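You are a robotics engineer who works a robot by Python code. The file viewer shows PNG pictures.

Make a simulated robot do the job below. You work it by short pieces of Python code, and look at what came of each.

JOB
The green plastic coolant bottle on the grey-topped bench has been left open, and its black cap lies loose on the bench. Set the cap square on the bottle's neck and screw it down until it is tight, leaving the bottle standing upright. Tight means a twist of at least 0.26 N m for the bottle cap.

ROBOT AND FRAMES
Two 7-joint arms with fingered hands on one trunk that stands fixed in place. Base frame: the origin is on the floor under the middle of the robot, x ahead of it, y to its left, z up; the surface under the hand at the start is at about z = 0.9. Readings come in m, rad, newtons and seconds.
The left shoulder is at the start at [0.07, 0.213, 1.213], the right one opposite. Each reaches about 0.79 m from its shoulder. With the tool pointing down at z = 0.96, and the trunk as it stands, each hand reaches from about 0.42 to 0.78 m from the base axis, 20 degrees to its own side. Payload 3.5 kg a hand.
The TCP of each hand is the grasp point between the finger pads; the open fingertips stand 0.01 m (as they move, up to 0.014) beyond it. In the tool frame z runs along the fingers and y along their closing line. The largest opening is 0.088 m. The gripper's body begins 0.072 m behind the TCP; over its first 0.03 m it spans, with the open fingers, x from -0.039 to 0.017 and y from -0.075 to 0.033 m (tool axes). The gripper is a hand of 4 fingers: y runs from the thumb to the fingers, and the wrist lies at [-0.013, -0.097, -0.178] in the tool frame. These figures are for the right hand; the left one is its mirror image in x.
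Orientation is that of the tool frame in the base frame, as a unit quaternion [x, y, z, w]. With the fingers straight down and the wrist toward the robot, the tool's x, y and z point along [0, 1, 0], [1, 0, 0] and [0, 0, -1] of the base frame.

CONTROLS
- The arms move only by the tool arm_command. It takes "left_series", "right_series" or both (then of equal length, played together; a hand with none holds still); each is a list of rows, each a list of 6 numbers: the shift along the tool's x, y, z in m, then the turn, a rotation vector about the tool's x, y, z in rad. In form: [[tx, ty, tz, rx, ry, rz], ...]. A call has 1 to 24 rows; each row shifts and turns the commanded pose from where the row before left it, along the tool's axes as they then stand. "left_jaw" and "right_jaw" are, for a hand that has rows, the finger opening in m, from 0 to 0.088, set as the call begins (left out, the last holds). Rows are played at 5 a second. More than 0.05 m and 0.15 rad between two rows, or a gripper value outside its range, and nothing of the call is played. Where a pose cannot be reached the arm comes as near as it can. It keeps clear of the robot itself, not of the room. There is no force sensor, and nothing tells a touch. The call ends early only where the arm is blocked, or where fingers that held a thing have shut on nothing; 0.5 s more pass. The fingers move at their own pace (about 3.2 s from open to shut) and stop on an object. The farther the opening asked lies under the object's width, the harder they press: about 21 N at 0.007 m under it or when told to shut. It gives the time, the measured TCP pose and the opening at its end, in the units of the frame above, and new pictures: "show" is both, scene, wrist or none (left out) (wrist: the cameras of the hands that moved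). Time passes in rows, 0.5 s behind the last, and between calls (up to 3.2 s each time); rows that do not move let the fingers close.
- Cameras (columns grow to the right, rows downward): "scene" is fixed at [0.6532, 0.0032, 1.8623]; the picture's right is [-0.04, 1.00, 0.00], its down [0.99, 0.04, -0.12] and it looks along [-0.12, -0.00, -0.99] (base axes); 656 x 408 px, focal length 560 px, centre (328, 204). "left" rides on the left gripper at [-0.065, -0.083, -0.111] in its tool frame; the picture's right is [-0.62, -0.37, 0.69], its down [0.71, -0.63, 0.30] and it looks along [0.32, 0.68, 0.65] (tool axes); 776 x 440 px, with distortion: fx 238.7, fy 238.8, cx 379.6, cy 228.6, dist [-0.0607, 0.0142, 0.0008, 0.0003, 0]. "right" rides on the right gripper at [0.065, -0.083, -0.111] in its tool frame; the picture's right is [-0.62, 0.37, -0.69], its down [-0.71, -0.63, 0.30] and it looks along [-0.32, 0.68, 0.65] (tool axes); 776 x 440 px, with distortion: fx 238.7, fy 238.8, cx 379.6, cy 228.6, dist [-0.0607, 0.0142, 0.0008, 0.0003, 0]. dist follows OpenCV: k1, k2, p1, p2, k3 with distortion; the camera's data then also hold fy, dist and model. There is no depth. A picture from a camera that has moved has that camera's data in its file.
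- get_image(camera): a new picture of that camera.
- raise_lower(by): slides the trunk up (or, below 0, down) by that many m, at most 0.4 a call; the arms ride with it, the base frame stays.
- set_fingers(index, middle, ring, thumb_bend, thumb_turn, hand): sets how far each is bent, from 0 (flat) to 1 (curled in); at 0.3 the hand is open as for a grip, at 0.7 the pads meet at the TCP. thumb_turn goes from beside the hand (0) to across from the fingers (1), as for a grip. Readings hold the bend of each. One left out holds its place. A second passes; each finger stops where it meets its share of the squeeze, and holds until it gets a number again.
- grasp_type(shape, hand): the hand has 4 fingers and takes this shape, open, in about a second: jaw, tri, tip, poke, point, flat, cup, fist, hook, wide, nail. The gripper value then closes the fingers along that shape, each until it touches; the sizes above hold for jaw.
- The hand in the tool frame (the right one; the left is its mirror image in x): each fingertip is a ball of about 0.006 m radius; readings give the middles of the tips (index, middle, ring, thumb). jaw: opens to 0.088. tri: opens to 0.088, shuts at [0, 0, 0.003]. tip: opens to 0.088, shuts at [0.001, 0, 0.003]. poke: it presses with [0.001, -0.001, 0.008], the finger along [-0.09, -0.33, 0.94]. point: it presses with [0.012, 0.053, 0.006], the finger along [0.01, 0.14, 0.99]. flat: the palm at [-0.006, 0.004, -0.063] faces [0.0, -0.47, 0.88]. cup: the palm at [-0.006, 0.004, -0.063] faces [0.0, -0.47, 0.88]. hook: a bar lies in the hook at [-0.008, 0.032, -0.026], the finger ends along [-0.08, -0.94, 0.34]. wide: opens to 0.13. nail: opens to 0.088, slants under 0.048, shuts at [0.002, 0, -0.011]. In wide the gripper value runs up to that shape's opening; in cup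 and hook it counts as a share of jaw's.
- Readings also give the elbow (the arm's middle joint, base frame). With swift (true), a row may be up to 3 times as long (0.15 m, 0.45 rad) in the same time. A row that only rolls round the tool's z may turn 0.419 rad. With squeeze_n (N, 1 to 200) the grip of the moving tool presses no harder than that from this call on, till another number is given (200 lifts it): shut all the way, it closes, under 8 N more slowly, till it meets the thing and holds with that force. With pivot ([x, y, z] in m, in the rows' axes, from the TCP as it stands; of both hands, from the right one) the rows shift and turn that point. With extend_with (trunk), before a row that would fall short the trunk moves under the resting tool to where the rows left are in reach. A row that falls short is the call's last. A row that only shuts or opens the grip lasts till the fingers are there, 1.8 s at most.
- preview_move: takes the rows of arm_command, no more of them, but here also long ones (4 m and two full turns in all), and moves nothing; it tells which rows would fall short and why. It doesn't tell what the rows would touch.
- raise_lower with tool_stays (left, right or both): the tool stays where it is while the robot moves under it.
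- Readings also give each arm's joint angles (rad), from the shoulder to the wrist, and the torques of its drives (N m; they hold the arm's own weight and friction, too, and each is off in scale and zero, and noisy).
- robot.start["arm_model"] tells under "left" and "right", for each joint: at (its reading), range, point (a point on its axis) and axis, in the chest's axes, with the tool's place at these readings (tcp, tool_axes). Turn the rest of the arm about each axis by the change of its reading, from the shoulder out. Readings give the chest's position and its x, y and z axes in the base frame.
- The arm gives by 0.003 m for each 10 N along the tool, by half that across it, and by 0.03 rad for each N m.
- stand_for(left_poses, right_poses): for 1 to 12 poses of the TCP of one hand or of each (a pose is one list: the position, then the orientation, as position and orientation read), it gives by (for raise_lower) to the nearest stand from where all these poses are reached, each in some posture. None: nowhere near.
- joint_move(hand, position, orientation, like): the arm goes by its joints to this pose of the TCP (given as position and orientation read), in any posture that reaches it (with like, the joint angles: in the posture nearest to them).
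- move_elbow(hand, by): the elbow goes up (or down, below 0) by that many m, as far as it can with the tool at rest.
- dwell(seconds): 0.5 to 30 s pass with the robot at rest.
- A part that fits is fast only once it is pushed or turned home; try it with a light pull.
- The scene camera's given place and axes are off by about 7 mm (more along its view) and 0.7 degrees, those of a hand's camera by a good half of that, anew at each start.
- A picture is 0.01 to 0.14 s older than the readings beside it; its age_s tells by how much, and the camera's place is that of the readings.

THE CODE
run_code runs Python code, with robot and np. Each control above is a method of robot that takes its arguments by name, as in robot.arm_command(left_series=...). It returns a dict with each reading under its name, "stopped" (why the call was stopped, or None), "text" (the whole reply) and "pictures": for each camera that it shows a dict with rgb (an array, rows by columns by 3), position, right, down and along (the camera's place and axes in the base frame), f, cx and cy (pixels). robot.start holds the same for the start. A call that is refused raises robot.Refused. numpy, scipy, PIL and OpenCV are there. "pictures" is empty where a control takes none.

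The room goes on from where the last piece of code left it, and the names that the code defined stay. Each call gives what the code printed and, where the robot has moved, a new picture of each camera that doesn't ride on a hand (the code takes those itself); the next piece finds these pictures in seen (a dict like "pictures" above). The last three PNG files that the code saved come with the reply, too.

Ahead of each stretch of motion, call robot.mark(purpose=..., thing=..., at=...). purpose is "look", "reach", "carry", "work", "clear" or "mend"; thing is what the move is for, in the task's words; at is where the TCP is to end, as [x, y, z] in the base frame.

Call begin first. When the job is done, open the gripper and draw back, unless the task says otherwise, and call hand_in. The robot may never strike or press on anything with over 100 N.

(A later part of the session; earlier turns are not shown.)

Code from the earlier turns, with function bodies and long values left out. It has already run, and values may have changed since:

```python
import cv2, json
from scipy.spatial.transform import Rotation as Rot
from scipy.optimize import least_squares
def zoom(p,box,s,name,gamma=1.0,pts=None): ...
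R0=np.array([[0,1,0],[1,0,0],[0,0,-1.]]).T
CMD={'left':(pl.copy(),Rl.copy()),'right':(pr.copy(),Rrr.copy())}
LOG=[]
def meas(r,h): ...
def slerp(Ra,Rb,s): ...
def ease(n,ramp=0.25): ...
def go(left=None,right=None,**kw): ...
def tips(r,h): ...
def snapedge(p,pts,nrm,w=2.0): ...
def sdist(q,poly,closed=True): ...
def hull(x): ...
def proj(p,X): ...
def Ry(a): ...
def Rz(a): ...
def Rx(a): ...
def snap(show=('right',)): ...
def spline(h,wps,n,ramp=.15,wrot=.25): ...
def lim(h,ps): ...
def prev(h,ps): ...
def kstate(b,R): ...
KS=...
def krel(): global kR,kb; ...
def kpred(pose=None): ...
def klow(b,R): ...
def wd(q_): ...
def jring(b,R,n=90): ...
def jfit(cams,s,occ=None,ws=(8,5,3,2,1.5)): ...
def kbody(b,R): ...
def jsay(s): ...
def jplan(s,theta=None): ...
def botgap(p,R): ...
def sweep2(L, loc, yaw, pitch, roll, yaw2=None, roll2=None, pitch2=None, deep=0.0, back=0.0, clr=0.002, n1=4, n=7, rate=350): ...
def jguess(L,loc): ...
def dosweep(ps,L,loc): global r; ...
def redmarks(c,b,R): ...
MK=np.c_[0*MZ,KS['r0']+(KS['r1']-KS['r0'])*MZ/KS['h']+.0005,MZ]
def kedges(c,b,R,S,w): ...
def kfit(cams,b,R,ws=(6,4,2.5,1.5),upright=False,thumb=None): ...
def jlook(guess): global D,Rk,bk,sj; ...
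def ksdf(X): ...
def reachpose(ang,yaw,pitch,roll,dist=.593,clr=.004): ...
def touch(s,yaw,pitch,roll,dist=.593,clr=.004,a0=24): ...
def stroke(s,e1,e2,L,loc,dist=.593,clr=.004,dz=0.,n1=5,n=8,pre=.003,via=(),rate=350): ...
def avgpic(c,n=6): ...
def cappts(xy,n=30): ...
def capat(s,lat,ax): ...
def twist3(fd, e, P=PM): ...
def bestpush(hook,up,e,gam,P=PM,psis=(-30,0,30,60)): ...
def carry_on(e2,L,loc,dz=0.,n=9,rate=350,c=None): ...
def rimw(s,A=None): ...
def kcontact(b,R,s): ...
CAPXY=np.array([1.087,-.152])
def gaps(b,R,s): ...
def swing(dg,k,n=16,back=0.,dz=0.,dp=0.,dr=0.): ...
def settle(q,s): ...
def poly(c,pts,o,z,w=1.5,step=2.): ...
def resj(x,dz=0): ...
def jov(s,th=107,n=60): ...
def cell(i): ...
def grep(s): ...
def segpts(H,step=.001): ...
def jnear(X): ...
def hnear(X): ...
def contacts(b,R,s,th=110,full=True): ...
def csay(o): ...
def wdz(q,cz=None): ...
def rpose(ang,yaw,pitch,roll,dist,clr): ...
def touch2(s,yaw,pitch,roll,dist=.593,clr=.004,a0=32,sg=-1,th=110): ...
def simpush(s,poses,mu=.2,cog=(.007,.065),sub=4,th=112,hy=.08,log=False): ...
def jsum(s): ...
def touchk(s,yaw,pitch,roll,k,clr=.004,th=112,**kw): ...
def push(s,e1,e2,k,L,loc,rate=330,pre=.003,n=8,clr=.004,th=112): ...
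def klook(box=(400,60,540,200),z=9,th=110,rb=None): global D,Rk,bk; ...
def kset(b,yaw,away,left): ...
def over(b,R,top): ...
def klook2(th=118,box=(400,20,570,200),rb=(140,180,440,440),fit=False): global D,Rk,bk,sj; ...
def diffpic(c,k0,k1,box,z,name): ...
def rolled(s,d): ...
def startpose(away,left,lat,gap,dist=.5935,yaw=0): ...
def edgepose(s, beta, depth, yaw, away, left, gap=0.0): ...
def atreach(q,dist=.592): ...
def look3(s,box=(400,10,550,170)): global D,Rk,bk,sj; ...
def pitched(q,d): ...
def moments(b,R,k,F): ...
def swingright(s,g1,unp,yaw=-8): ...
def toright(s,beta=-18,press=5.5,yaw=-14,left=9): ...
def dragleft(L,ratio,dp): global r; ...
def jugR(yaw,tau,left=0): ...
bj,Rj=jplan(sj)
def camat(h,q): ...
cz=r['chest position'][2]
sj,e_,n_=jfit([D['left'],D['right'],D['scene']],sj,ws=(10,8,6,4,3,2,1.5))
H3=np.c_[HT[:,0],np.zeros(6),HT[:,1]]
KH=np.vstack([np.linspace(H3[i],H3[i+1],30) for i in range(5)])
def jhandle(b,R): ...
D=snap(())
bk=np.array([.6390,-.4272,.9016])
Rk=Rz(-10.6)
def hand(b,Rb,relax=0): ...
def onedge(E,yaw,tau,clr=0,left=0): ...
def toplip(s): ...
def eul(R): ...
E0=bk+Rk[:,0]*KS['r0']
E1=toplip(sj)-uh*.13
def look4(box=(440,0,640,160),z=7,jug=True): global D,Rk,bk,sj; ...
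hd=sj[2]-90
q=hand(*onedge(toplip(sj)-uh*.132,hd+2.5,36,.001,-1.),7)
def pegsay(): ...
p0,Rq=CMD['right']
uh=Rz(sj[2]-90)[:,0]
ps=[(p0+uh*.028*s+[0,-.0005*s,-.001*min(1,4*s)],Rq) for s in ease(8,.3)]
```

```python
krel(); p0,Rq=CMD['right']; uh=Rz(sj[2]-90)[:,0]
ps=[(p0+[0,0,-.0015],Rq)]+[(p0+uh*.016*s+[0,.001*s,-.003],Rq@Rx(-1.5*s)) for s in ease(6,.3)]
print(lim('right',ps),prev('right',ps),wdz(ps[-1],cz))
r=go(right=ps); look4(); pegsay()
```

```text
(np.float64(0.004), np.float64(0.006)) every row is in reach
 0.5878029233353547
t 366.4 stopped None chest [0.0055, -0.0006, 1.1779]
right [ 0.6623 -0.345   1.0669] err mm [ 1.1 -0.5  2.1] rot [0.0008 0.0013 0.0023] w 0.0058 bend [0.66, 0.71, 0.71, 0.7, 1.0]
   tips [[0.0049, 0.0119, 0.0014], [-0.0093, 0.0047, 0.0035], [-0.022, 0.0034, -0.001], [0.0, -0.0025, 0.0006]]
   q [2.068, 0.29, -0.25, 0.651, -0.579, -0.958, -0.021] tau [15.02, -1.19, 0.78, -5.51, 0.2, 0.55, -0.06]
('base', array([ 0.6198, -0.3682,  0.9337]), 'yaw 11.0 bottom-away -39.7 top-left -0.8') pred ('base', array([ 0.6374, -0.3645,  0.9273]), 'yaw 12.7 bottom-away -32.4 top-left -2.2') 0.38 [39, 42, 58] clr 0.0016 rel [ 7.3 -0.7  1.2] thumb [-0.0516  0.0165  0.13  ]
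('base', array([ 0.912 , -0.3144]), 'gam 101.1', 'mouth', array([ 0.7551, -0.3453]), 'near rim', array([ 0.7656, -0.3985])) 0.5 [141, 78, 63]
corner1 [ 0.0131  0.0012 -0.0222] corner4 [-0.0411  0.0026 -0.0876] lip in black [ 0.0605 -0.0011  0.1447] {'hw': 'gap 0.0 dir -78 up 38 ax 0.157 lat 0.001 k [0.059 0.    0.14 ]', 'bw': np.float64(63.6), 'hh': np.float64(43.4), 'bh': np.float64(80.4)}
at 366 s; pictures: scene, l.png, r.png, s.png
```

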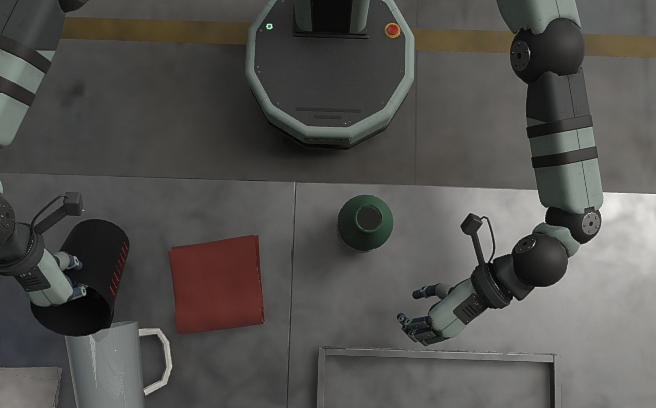

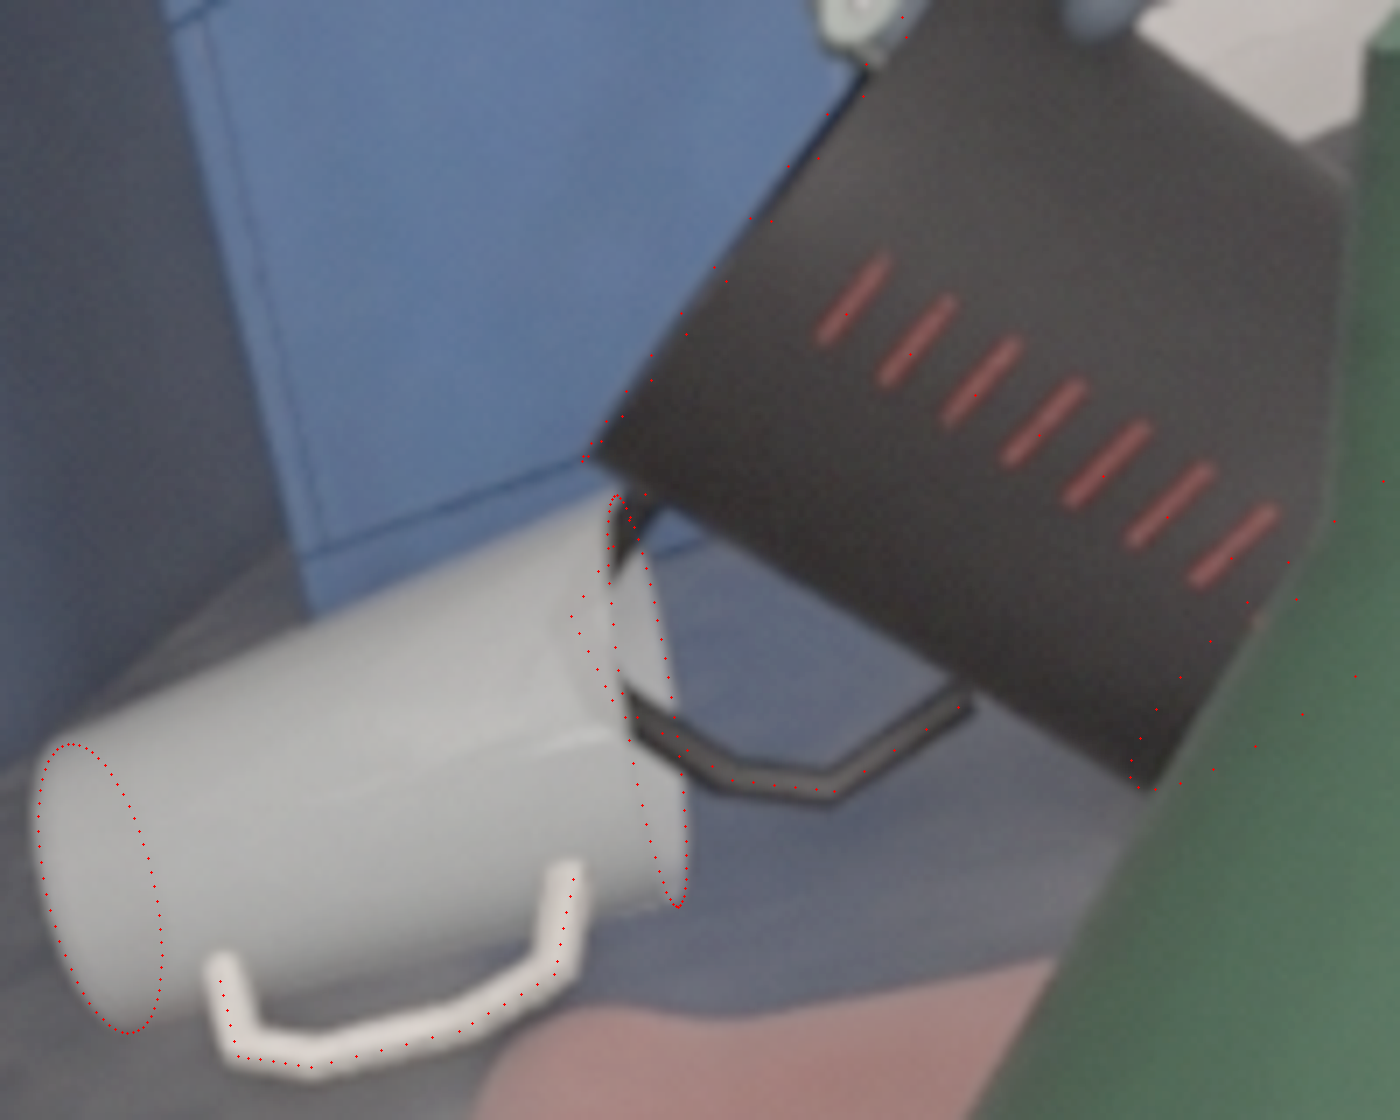

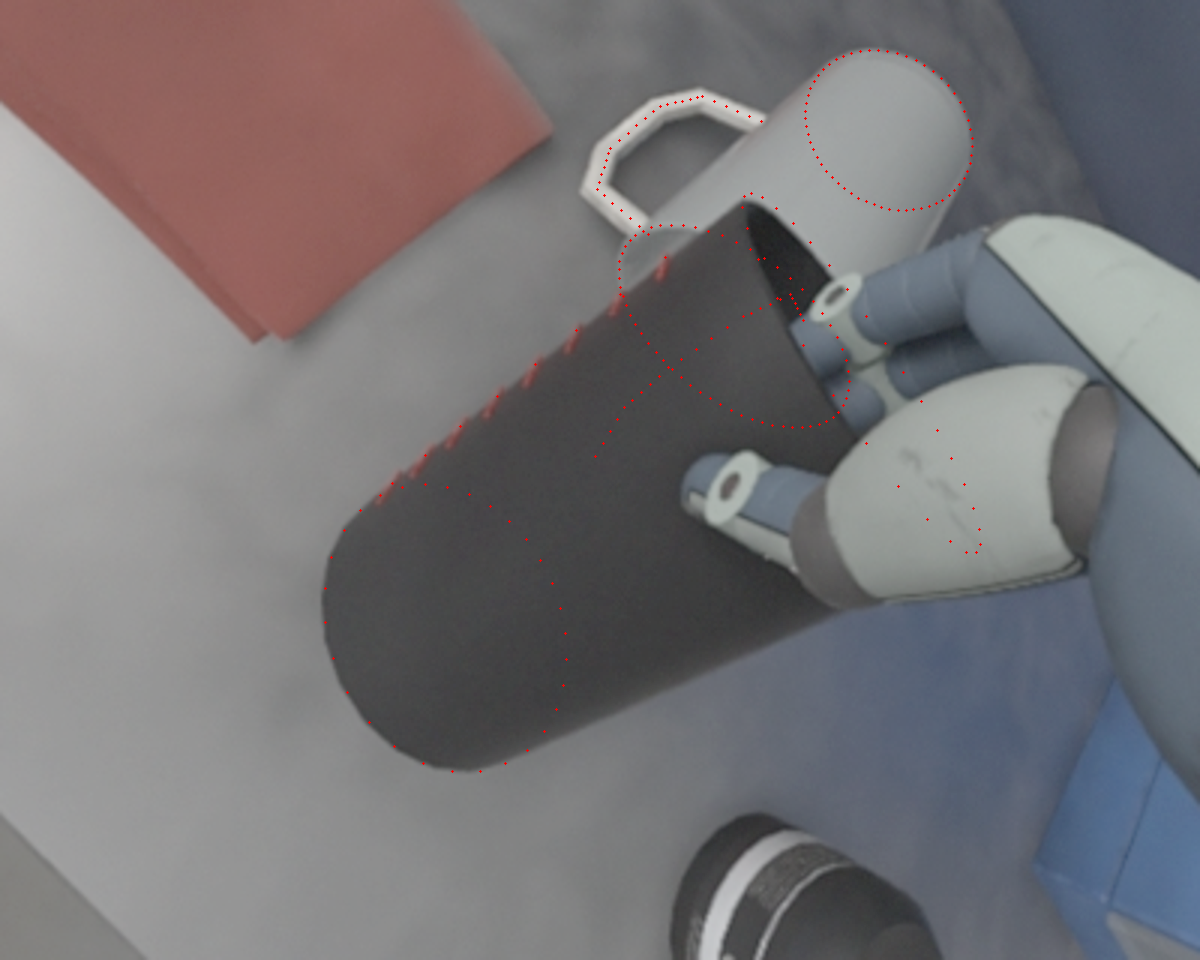

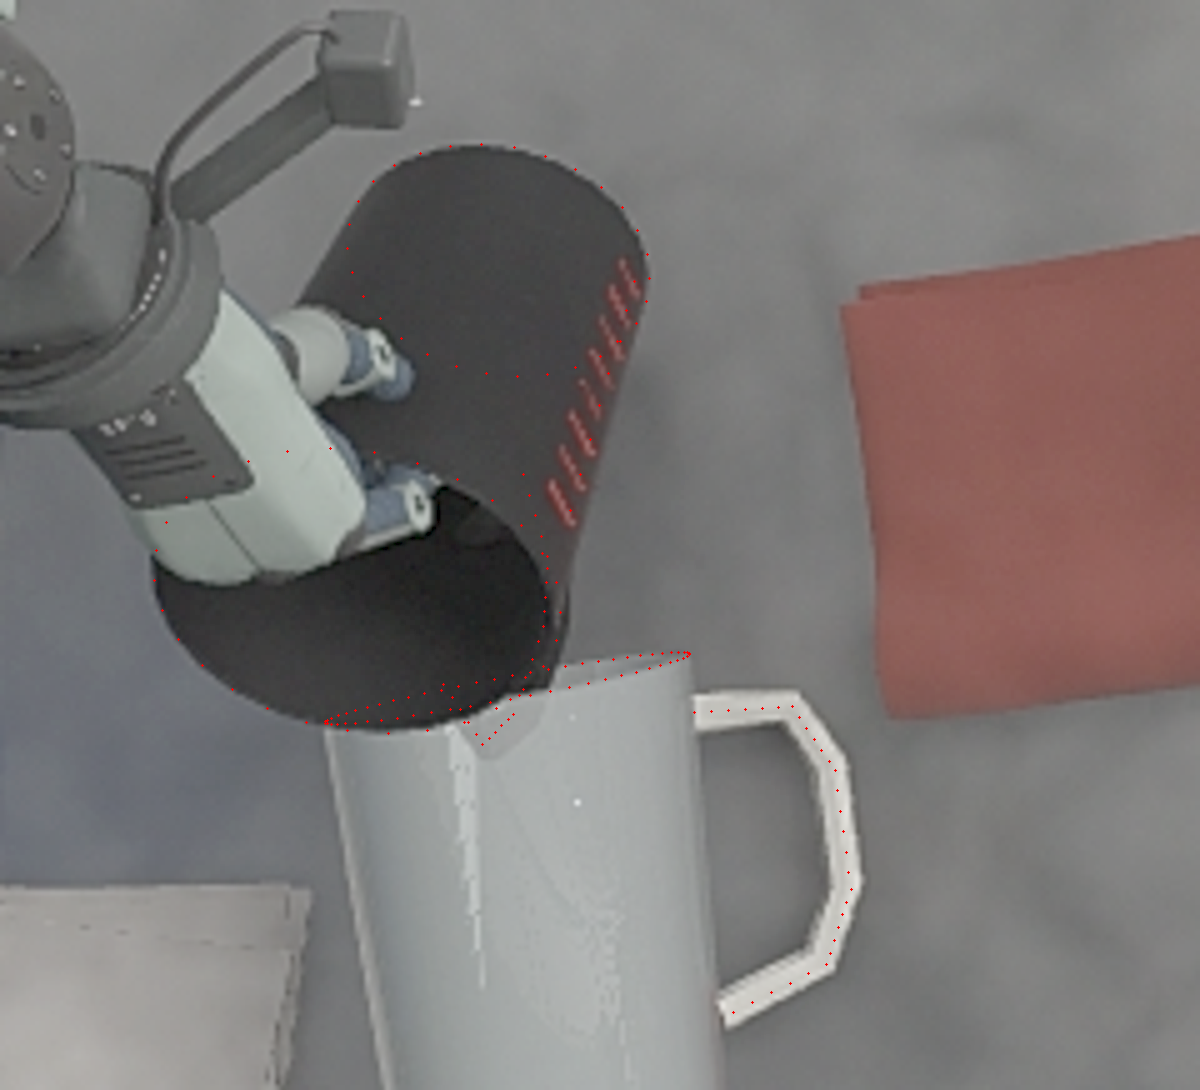

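```python
def jfit6(cams,b,R,occ=None,ws=(8,5,3,2,1.5),prior=1.):
    for w in ws:
        def upd(x):
            Rn=Rot.from_rotvec(R[:,0]*x[3]+R[:,1]*x[4]).as_matrix()@R; return b+R[:,2]*.08+x[:3]-Rn[:,2]*.08,Rn
        sil=lambda c,x:hull(proj(c,jring(*upd(x)))); obs=[]
        for c in cams:
            h=sil(c,np.zeros(5)); hc=np.vstack([h,h[:1]]); d=np.r_[0,np.cumsum(np.linalg.norm(np.diff(hc,axis=0),axis=1))]; u=np.linspace(0,d[-1],160,endpoint=False)
            at=lambda u:np.c_[np.interp(u%d[-1],d,hc[:,0]),np.interp(u%d[-1],d,hc[:,1])]
            q=at(u); t=at(u+1)-at(u-1); n=np.c_[t[:,1],-t[:,0]]; n/=np.linalg.norm(n,axis=1)[:,None]; n*=np.sign(((q-q.mean(0))*n).sum(1))[:,None]
            H,W_=c['rgb'].shape[:2]; ok=(q[:,0]>10)&(q[:,0]<W_-10)&(q[:,1]>10)&(q[:,1]<H-10)
            if occ is not None:
                ho=hull(proj(c,occ)).astype(np.float32); ok&=np.array([cv2.pointPolygonTest(ho,(float(a),float(b_)),True)<-3 for a,b_ in q])
            q,n=q[ok],n[ok]
            if len(q)==0: continue
            e=snapedge(c,q,n,w); g=c['rgb'].astype(float); px=lambda u:g[np.clip(u[:,1].astype(int),0,H-1),np.clip(u[:,0].astype(int),0,W_-1)]
            i_,o_=px(e-2.5*n),px(e+2.5*n); ok=(i_.mean(1)>o_.mean(1)*1.2)&(np.abs(i_[:,1]-i_[:,2])<.045*i_.mean(1)+2)
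            if ok.any(): obs.append((c,e[ok]))
        f=lambda x:np.concatenate([sdist(e,sil(c,x)) for c,e in obs]+[x*np.array([20,20,20,2,2])*prior])
        s_=least_squares(f,np.zeros(5),x_scale=[.003]*3+[.03]*2,loss='cauchy',f_scale=max(.5,w/4)); b,R=upd(s_.x)
    return b,R,round(np.median(np.abs(s_.fun)),2),[len(e) for c,e in obs]
def jframe(hd_,pitch,th=117):
    g=Rz(hd_)@Ry(pitch); z=-g[:,0]; x=np.cos(np.radians(th))*g[:,2]+np.sin(np.radians(th))*g[:,1]; return np.array([x,np.cross(z,x),z]).T
def jangles(R): a=-R[:,2]; return np.degrees(np.arctan2(a[1],a[0])),np.degrees(np.arcsin(-a[2]))
def jpts(b,R):
    h_,p_=jangles(R); up=(Rz(h_)@Ry(p_))[:,2]; m=b+R[:,2]*.16; return m+up*.0523,m-up*.0523,b-up*.0475
def look5(box=(420,0,620,180),z=7,th=117,sb=(0,190,240,408),rb=(100,100,500,440),kp=None,ws=(12,8,6,4,3,2,1.5)):
    global D,bk,Rk,bj,Rj
    D=snap(()); kp=kpred() if kp is None else kp
    bk,Rk,e_,n_=kfit([D['right'],D['scene'],D['left']],*kp,ws=(20,12,8,6,4,3,2.5),thumb=tips(LOG[-1],'right')[3]); pm,Rm=meas(LOG[-1],'right')
    print(kstate(bk,Rk),'pred',kstate(*kp),e_,n_,'clr',round(klow(bk,Rk),4),'rel',np.degrees(Rot.from_matrix(Rm.T@Rk@kR.T).as_rotvec()).round(1),'thumb',(Rk.T@(tips(LOG[-1],'right')[3]-bk)).round(4),'hand',eul(Rm))
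    bj,Rj,e_,n_=jfit6([D['left'],D['right'],D['scene']],bj,Rj,occ=kbody(bk,Rk),ws=ws); Rj=jframe(*jangles(Rj),th); T_,B_,E_=jpts(bj,Rj)
    print('clear: heading %.1f pitch %.1f'%jangles(Rj),'rel %.1f %.1f'%jangles(Rk.T@Rj),'T',(Rk.T@(T_-bk)).round(4),'B',(Rk.T@(B_-bk)).round(4),'edge',E_.round(4),e_,n_)
    P_=np.vstack([jring(bj,Rj,60),jhandle(bj,Rj),cappts(CAPXY)[::2],kbody(bk,Rk),bk+KH[::6]@Rk.T,bk+MK@Rk.T])
    zoom(D['left'],box,z,'l.png',.55,proj(D['left'],P_))
    if rb: zoom(D['right'],rb,3,'r.png',.55,proj(D['right'],P_))
    if sb: zoom(D['scene'],sb,4,'s.png',.55,proj(D['scene'],P_))
krel(); hd=sj[2]-90; uh=Rz(hd)[:,0]; bj,Rj=jplan(sj,117); T_,B_,E_=jpts(bj,Rj); Lr=np.linalg.norm(T_-E_); Sp=np.array([.0605,0,.1447]); rel0=39.7+eul(CMD['right'][1])[1]
def scoop(tau,clr=.0025,push=0.):
    b,Rb=onedge([0,0],hd,tau,clr,-1.); S_=b+Rb@Sp; xy=E_-uh*(np.sqrt(Lr**2-(S_[2]-E_[2])**2)-push); b[:2]+=xy[:2]-S_[:2]
    return b,Rb
relm=lambda tau:np.interp(tau,[0,21.7,33,40],[44,28.4,18.5,13])+3
ps=[]
for s in ease(14,.3):
    tau=34-(34-20)*s; ps.append(hand(*scoop(tau,push=.003*s),rel0-relm(tau)))
print(CMD['right'][0]); print([ (q[0].round(4).tolist(),eul(q[1]).tolist()) for q in ps[::3]+ps[-1:]],lim('right',ps),prev('right',ps))
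```

```text
[ 0.6612 -0.3445  1.0648]
[([0.6648, -0.347, 1.068], [13.4, -13.1, 0.9]), ([0.6663, -0.3466, 1.0675], [13.3, -8.4, 0.8]), ([0.6692, -0.3459, 1.0659], [13.3, -0.3, 0.6]), ([0.6725, -0.3451, 1.0634], [13.3, 7.7, 0.5]), ([0.6746, -0.3446, 1.0616], [13.3, 12.2, 0.4]), ([0.6748, -0.3446, 1.0614], [13.3, 12.5, 0.4])] (np.float64(0.005), np.float64(0.047)) every row is in reach
at 366 s; pictures: scene
```

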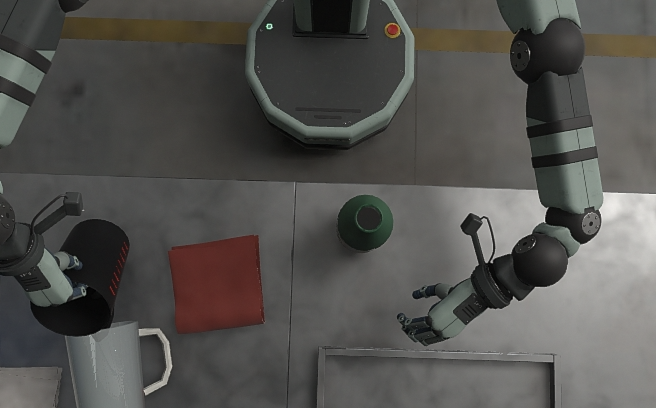

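```python
ps=[(q[0]+[0,.001,.0008],q[1]) for q in ps]
p0,Rq=CMD['right']; ps=[(p0+(ps[0][0]-p0)*s,slerp(Rq,ps[0][1],s)) for s in (.3,.55,.8)]+ps
robot.mark(purpose='mend',thing='clear jug, lifted on the black jug\'s handle as a rake for the cap',at=ps[-1][0].tolist())
r=go(right=ps)
Rj=jframe(hd,11); bj=E_+(Rz(hd)@Ry(11))[:,2]*.0475
look5(kp=scoop(20))
```

```text
t 370.3 stopped None chest [0.0055, -0.0009, 1.1795]
right [ 0.6747 -0.3451  1.062 ] err mm [-0.1 -1.5 -0.2] rot [ 0.001  -0.0002 -0.0025] w 0.0055 bend [0.66, 0.71, 0.71, 0.71, 1.0]
   tips [[0.0053, 0.0128, 0.0016], [-0.0094, 0.0041, 0.0032], [-0.022, 0.0034, -0.001], [0.0006, -0.004, -0.0002]]
   q [2.258, 0.22, -0.468, 1.216, -0.686, -0.155, -0.171] tau [17.6, -2.66, -0.08, -6.53, -0.4, 1.44, -0.01]
('base', array([ 0.6928, -0.3555,  0.9196]), 'yaw 13.4 bottom-away -14.2 top-left -1.9') pred ('base', array([ 0.6761, -0.3587,  0.9204]), 'yaw 11.5 bottom-away -20.0 top-left -1.1') 0.33 [39, 64, 56] clr 0.0062 rel [ 0.   0.9 -1.7] thumb [-0.0533  0.0192  0.1322] hand [13.1 12.6  0.4]
clear: heading 16.8 pitch 15.6 rel 3.2 1.5 T [ 0.075  -0.0014  0.144 ] B [ 0.0725 -0.0064  0.0396] edge [ 0.9211 -0.2996  0.9016] 0.29 [150, 50, 41]
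at 370 s; pictures: scene, l.png, r.png, s.png
```

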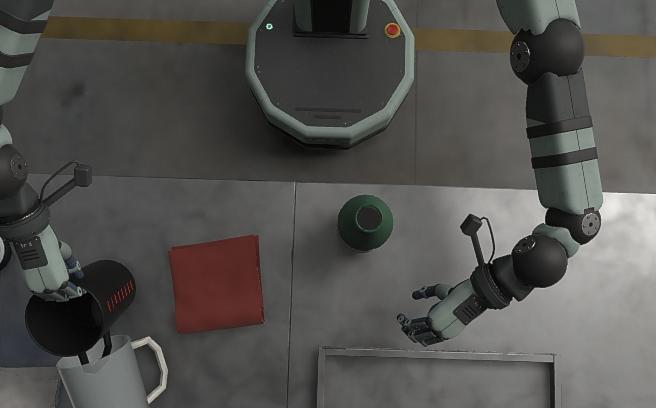

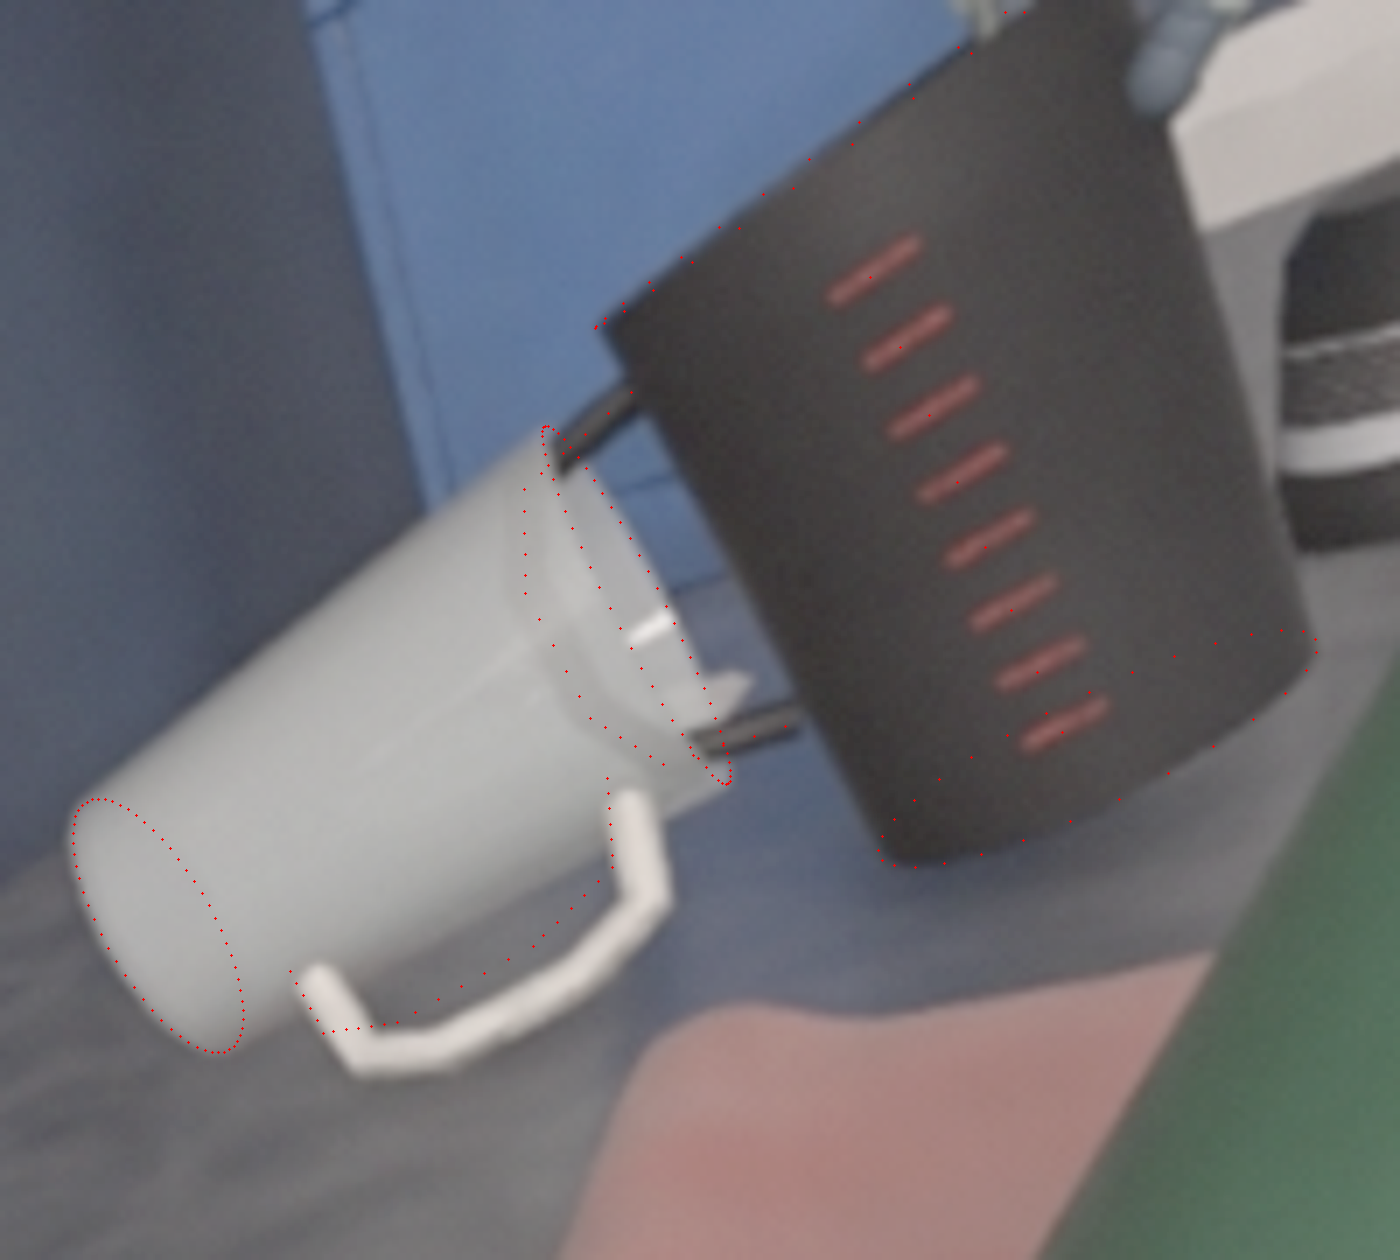

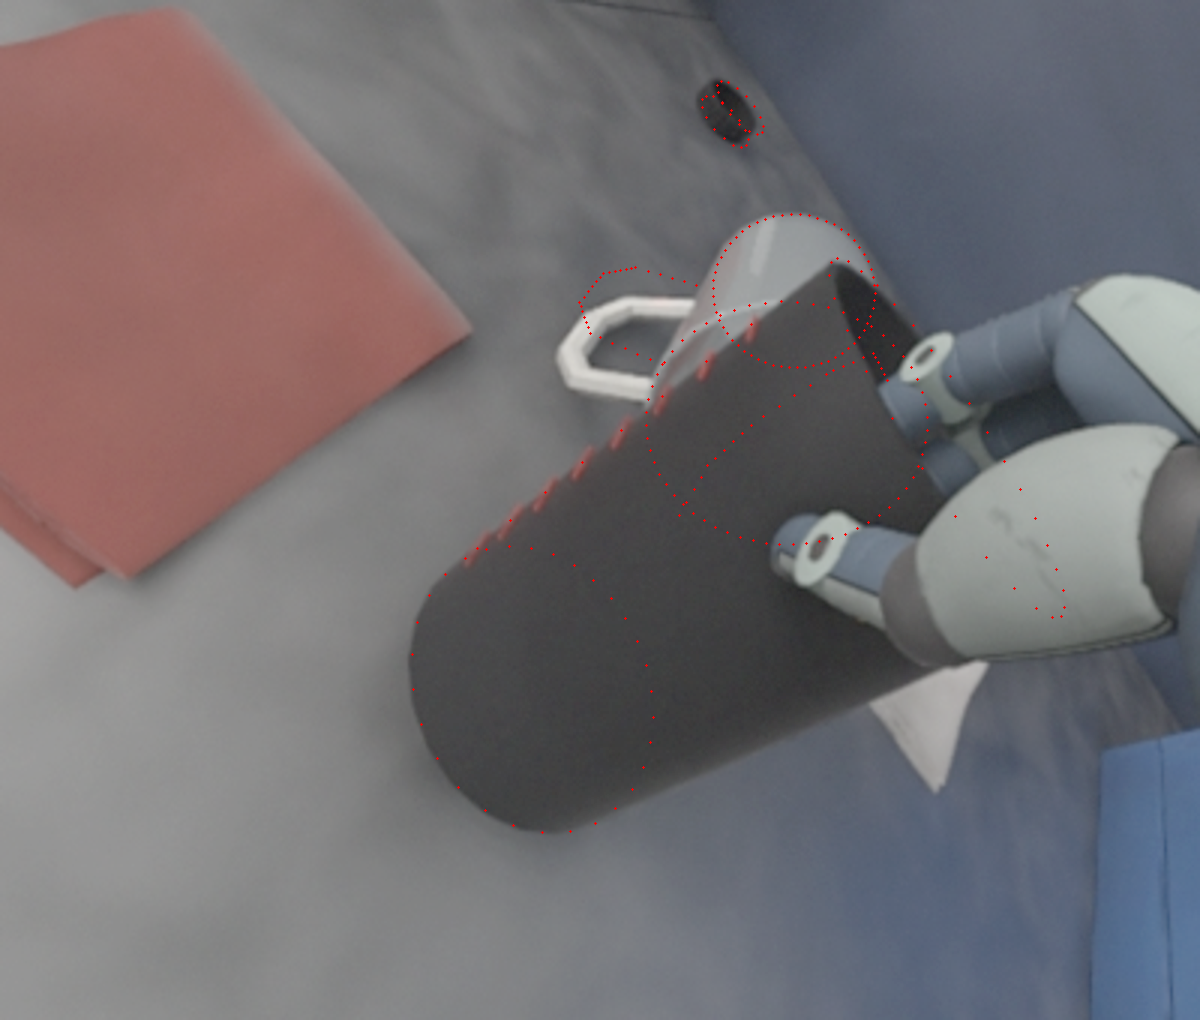

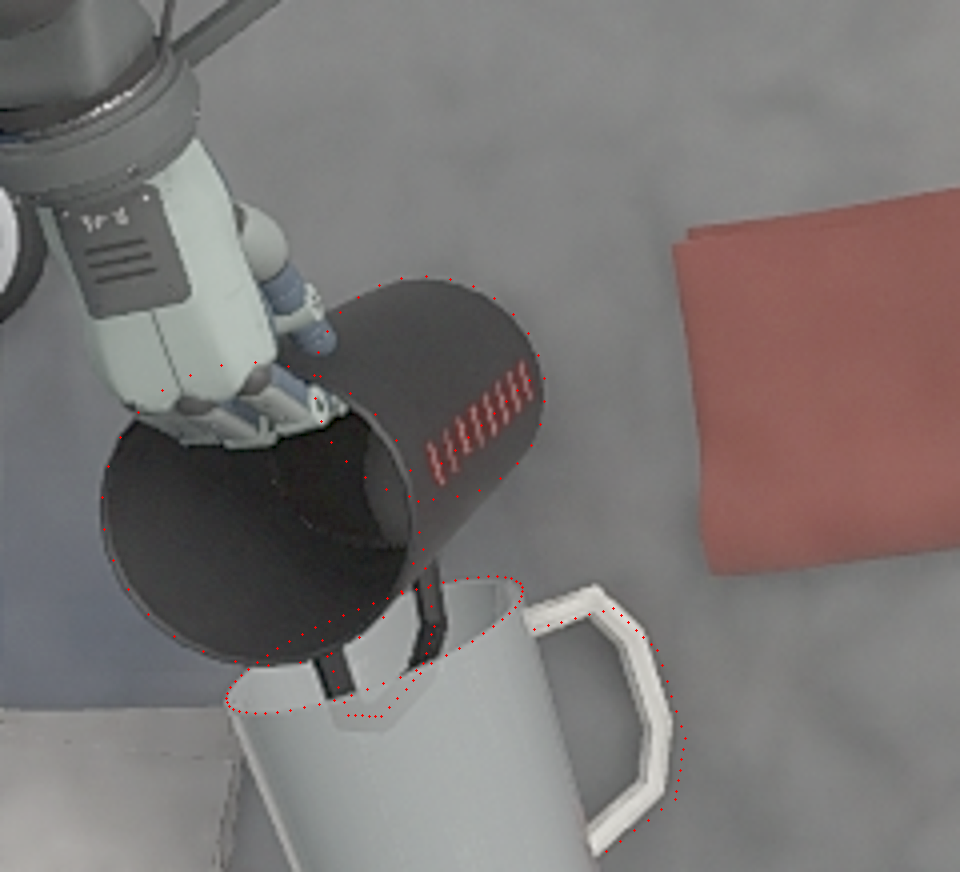

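```python
krel(); p0,Rq=CMD['right']; u_=Rz(24)[:,0]
ps=[(p0+u_*.018*s,Rq) for s in (.4,.65,.82,.93,1.)]
r=go(right=ps); bj=bj+u_*.013
look5(th=127)
```

```text
t 371.5 stopped None chest [0.0055, -0.0009, 1.1795]
right [ 0.6915 -0.3358  1.061 ] err mm [ 0.3  0.5 -1.2] rot [ 0.0023  0.0014 -0.0024] w 0.0056 bend [0.66, 0.71, 0.71, 0.71, 1.0]
   tips [[0.0053, 0.0128, 0.0016], [-0.009, 0.0041, 0.0022], [-0.022, 0.0034, -0.001], [0.0006, -0.004, -0.0002]]
   q [2.211, 0.22, -0.435, 1.122, -0.663, -0.192, -0.129] tau [17.54, -2.73, 0.21, -6.72, -0.17, 1.41, 0.03]
('base', array([ 0.7091, -0.347 ,  0.9195]), 'yaw 12.7 bottom-away -14.3 top-left -1.9') pred ('base', array([ 0.7094, -0.346 ,  0.9185]), 'yaw 13.4 bottom-away -14.2 top-left -1.9') 0.49 [41, 63, 61] clr 0.006 rel [ 0.  -0.1  0.6] thumb [-0.0528  0.0199  0.1313] hand [13.1 12.5  0.5]
clear: heading 17.5 pitch 16.3 rel 4.5 2.3 T [ 0.071  -0.0021  0.1451] B [ 0.0674 -0.0081  0.0408] edge [ 0.9323 -0.2931  0.9017] 0.31 [140, 46, 35]
at 372 s; pictures: scene, l.png, r.png, s.png
```

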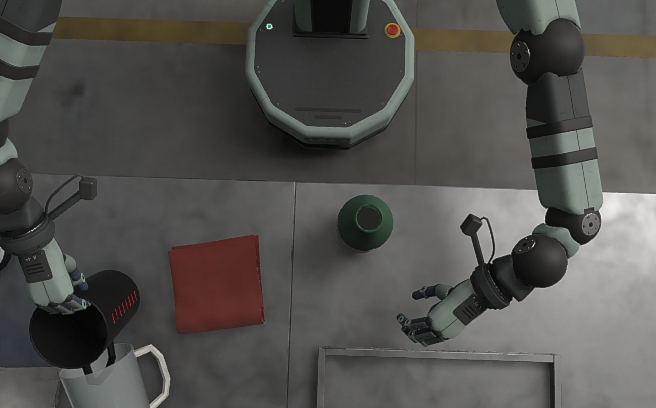

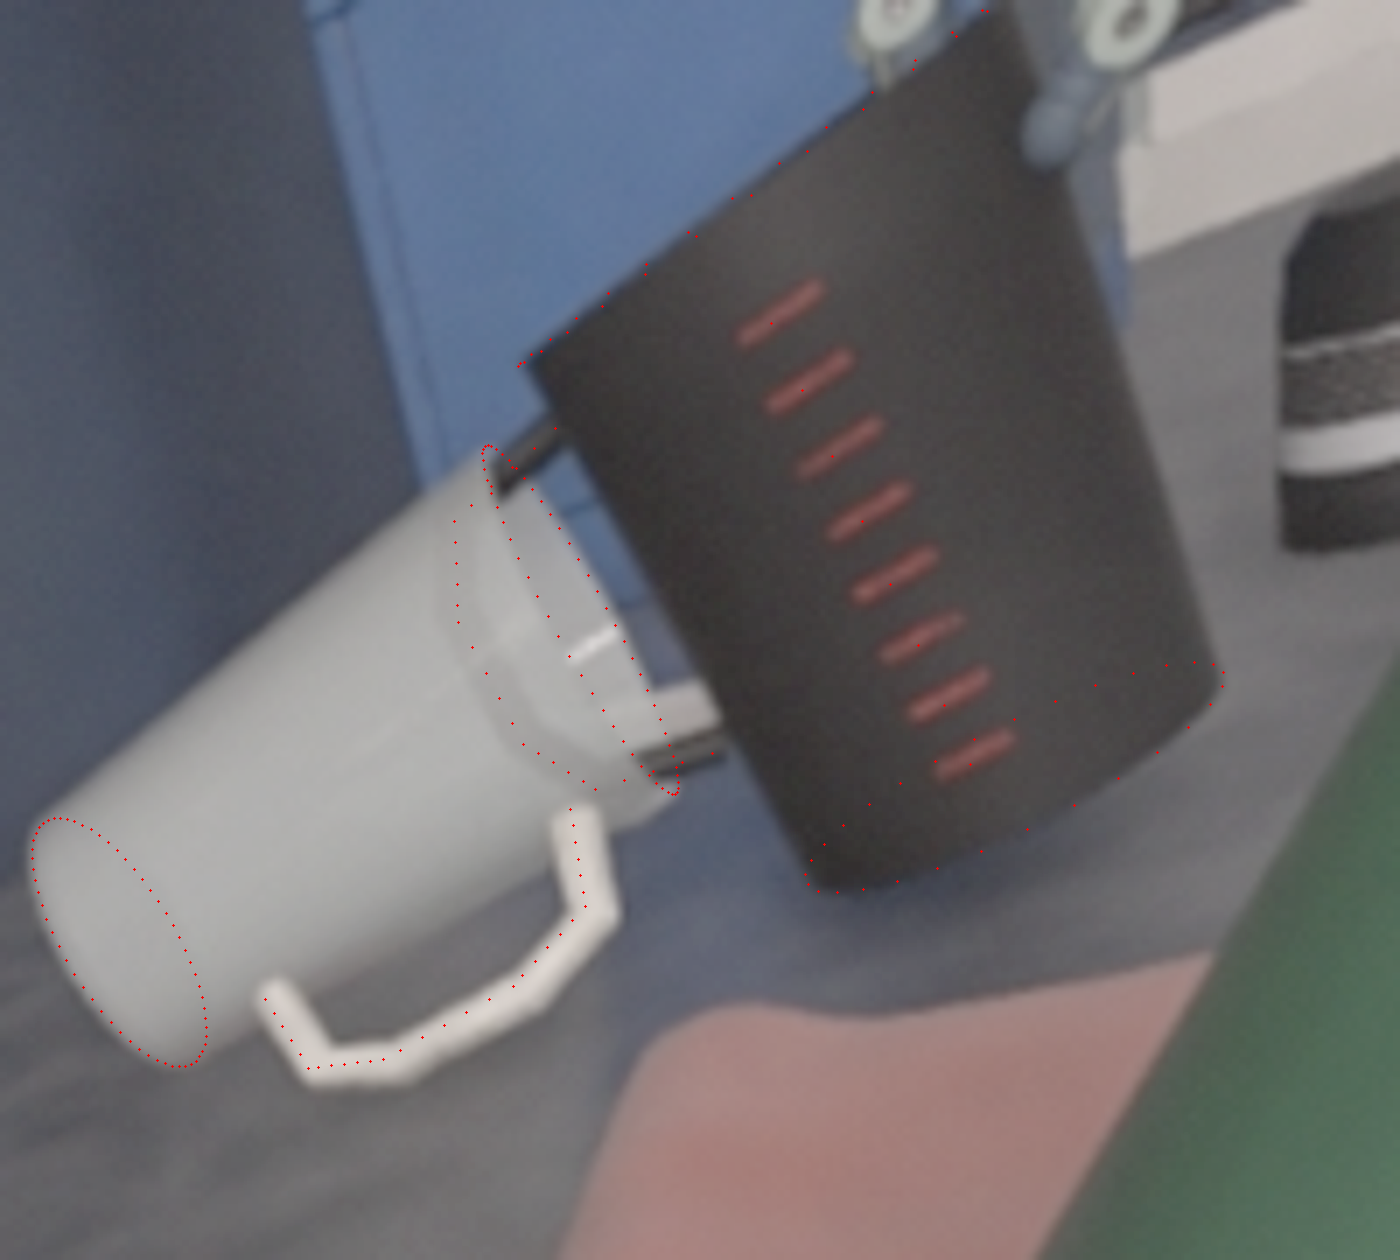

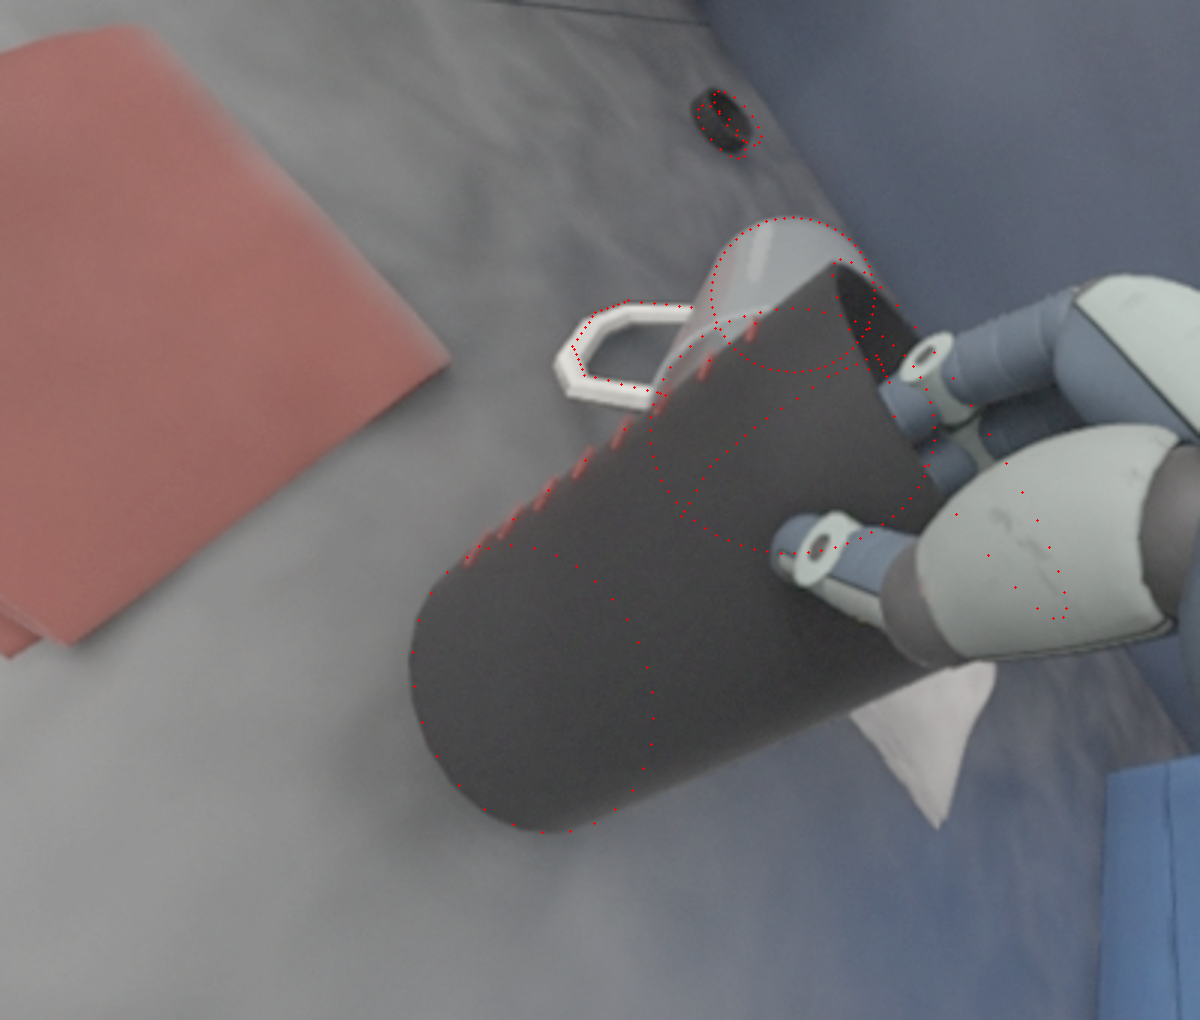

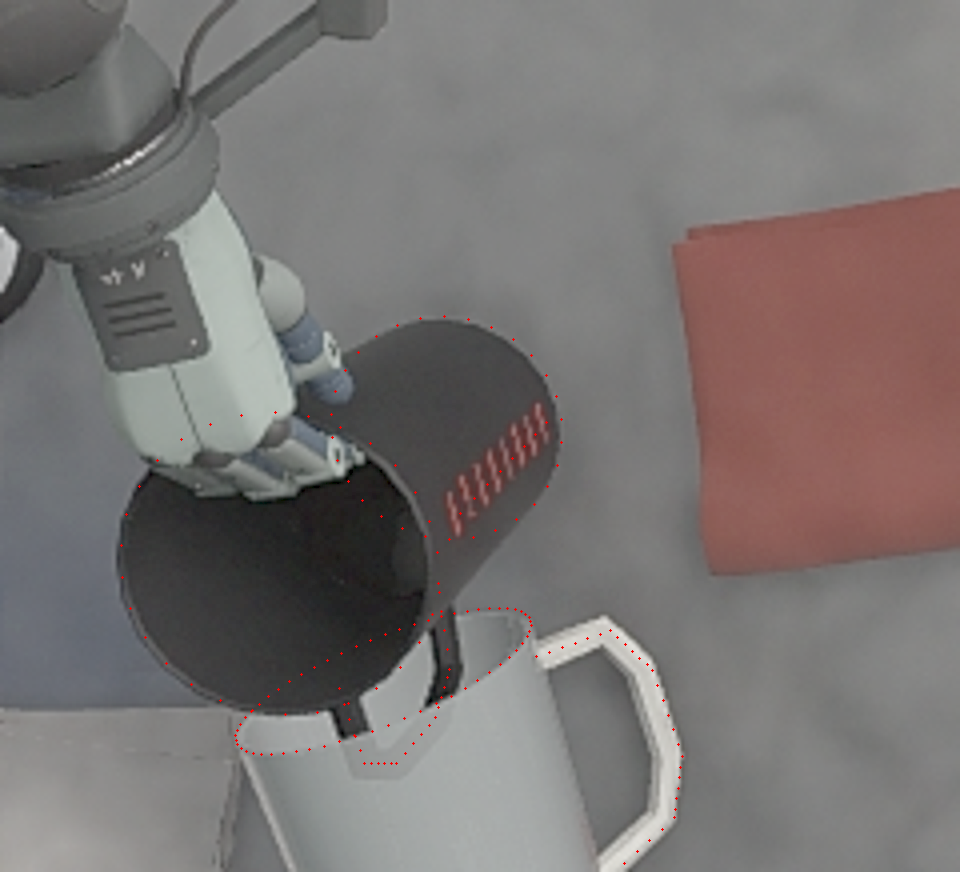

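```python
krel(); Wc=np.array([.069,0,.093]); W0=bk+Rk@Wc; rel0=26.8; hd=12.7; uh=Rz(16)[:,0]
def about(Wp,yaw,tau,clr,left=0):
    b,Rb=onedge([0,0],yaw,tau,clr,left); b[:2]+=Wp[:2]-(b+Rb@Wc)[:2]; return b,Rb
ps=[]
for s in ease(12,.3):
    tau=14.3-9.3*s; K_=about(W0+uh*.005*s,hd+3*s,tau,np.interp(tau,[5,9,14.3],[.001,.002,.007]),-1.9*(1-s)); ps.append(hand(*K_,rel0-np.interp(tau,[0,8,14.3],[42,31,26.8])))
print(CMD['right'][0]); print([ (q[0].round(4).tolist(),eul(q[1]).tolist()) for q in ps[::3]+ps[-1:]],lim('right',ps),prev('right',ps))
r=go(right=ps)
Rj=jframe(17.5,13,127); bj=bj+[.006,.002,.003]
look5(th=127,kp=K_)
```

```text
[ 0.6912 -0.3363  1.0622]
[([0.6915, -0.3367, 1.0617], [13.6, 12.7, 0.5]), ([0.69, -0.3377, 1.0568], [14.3, 16.5, 0.0]), ([0.6883, -0.3393, 1.0496], [15.3, 22.0, -0.7]), ([0.6872, -0.3408, 1.0446], [16.2, 28.6, -1.3]), ([0.687, -0.3412, 1.0435], [16.3, 30.1, -1.5])] (np.float64(0.003), np.float64(0.045)) every row is in reach

t 374.3 stopped None chest [0.0054, -0.0011, 1.1795]
right [ 0.6861 -0.3397  1.0438] err mm [-0.9  1.5  0.3] rot [ 0.0002 -0.0033 -0.0026] w 0.006 bend [0.65, 0.71, 0.71, 0.7, 1.0]
   tips [[0.0053, 0.0128, 0.0016], [-0.009, 0.0041, 0.0022], [-0.022, 0.0034, -0.001], [0.0006, -0.004, -0.0002]]
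   q [2.19, 0.309, -0.426, 1.33, -0.803, 0.253, -0.421] tau [17.13, -3.35, 0.5, -5.83, -0.82, 1.55, 0.01]
('base', array([ 0.7422, -0.3487,  0.9108]), 'yaw 15.6 bottom-away 1.0 top-left 1.5') pred ('base', array([ 0.7282, -0.3497,  0.9068]), 'yaw 15.7 bottom-away -5.0 top-left 0.0') 0.45 [33, 85, 92] clr 0.0077 rel [ 2.5 -1.4 -0.6] thumb [-0.0529  0.0208  0.1327] hand [16.2 30.3 -1.5]
clear: heading 15.9 pitch 2.2 rel 0.3 3.2 T [0.1099 0.0045 0.0955] B [ 0.1041  0.0073 -0.0089] edge [ 0.9947 -0.2701  0.9022] 0.2 [147, 57, 39]
at 374 s; pictures: scene, l.png, r.png, s.png
```

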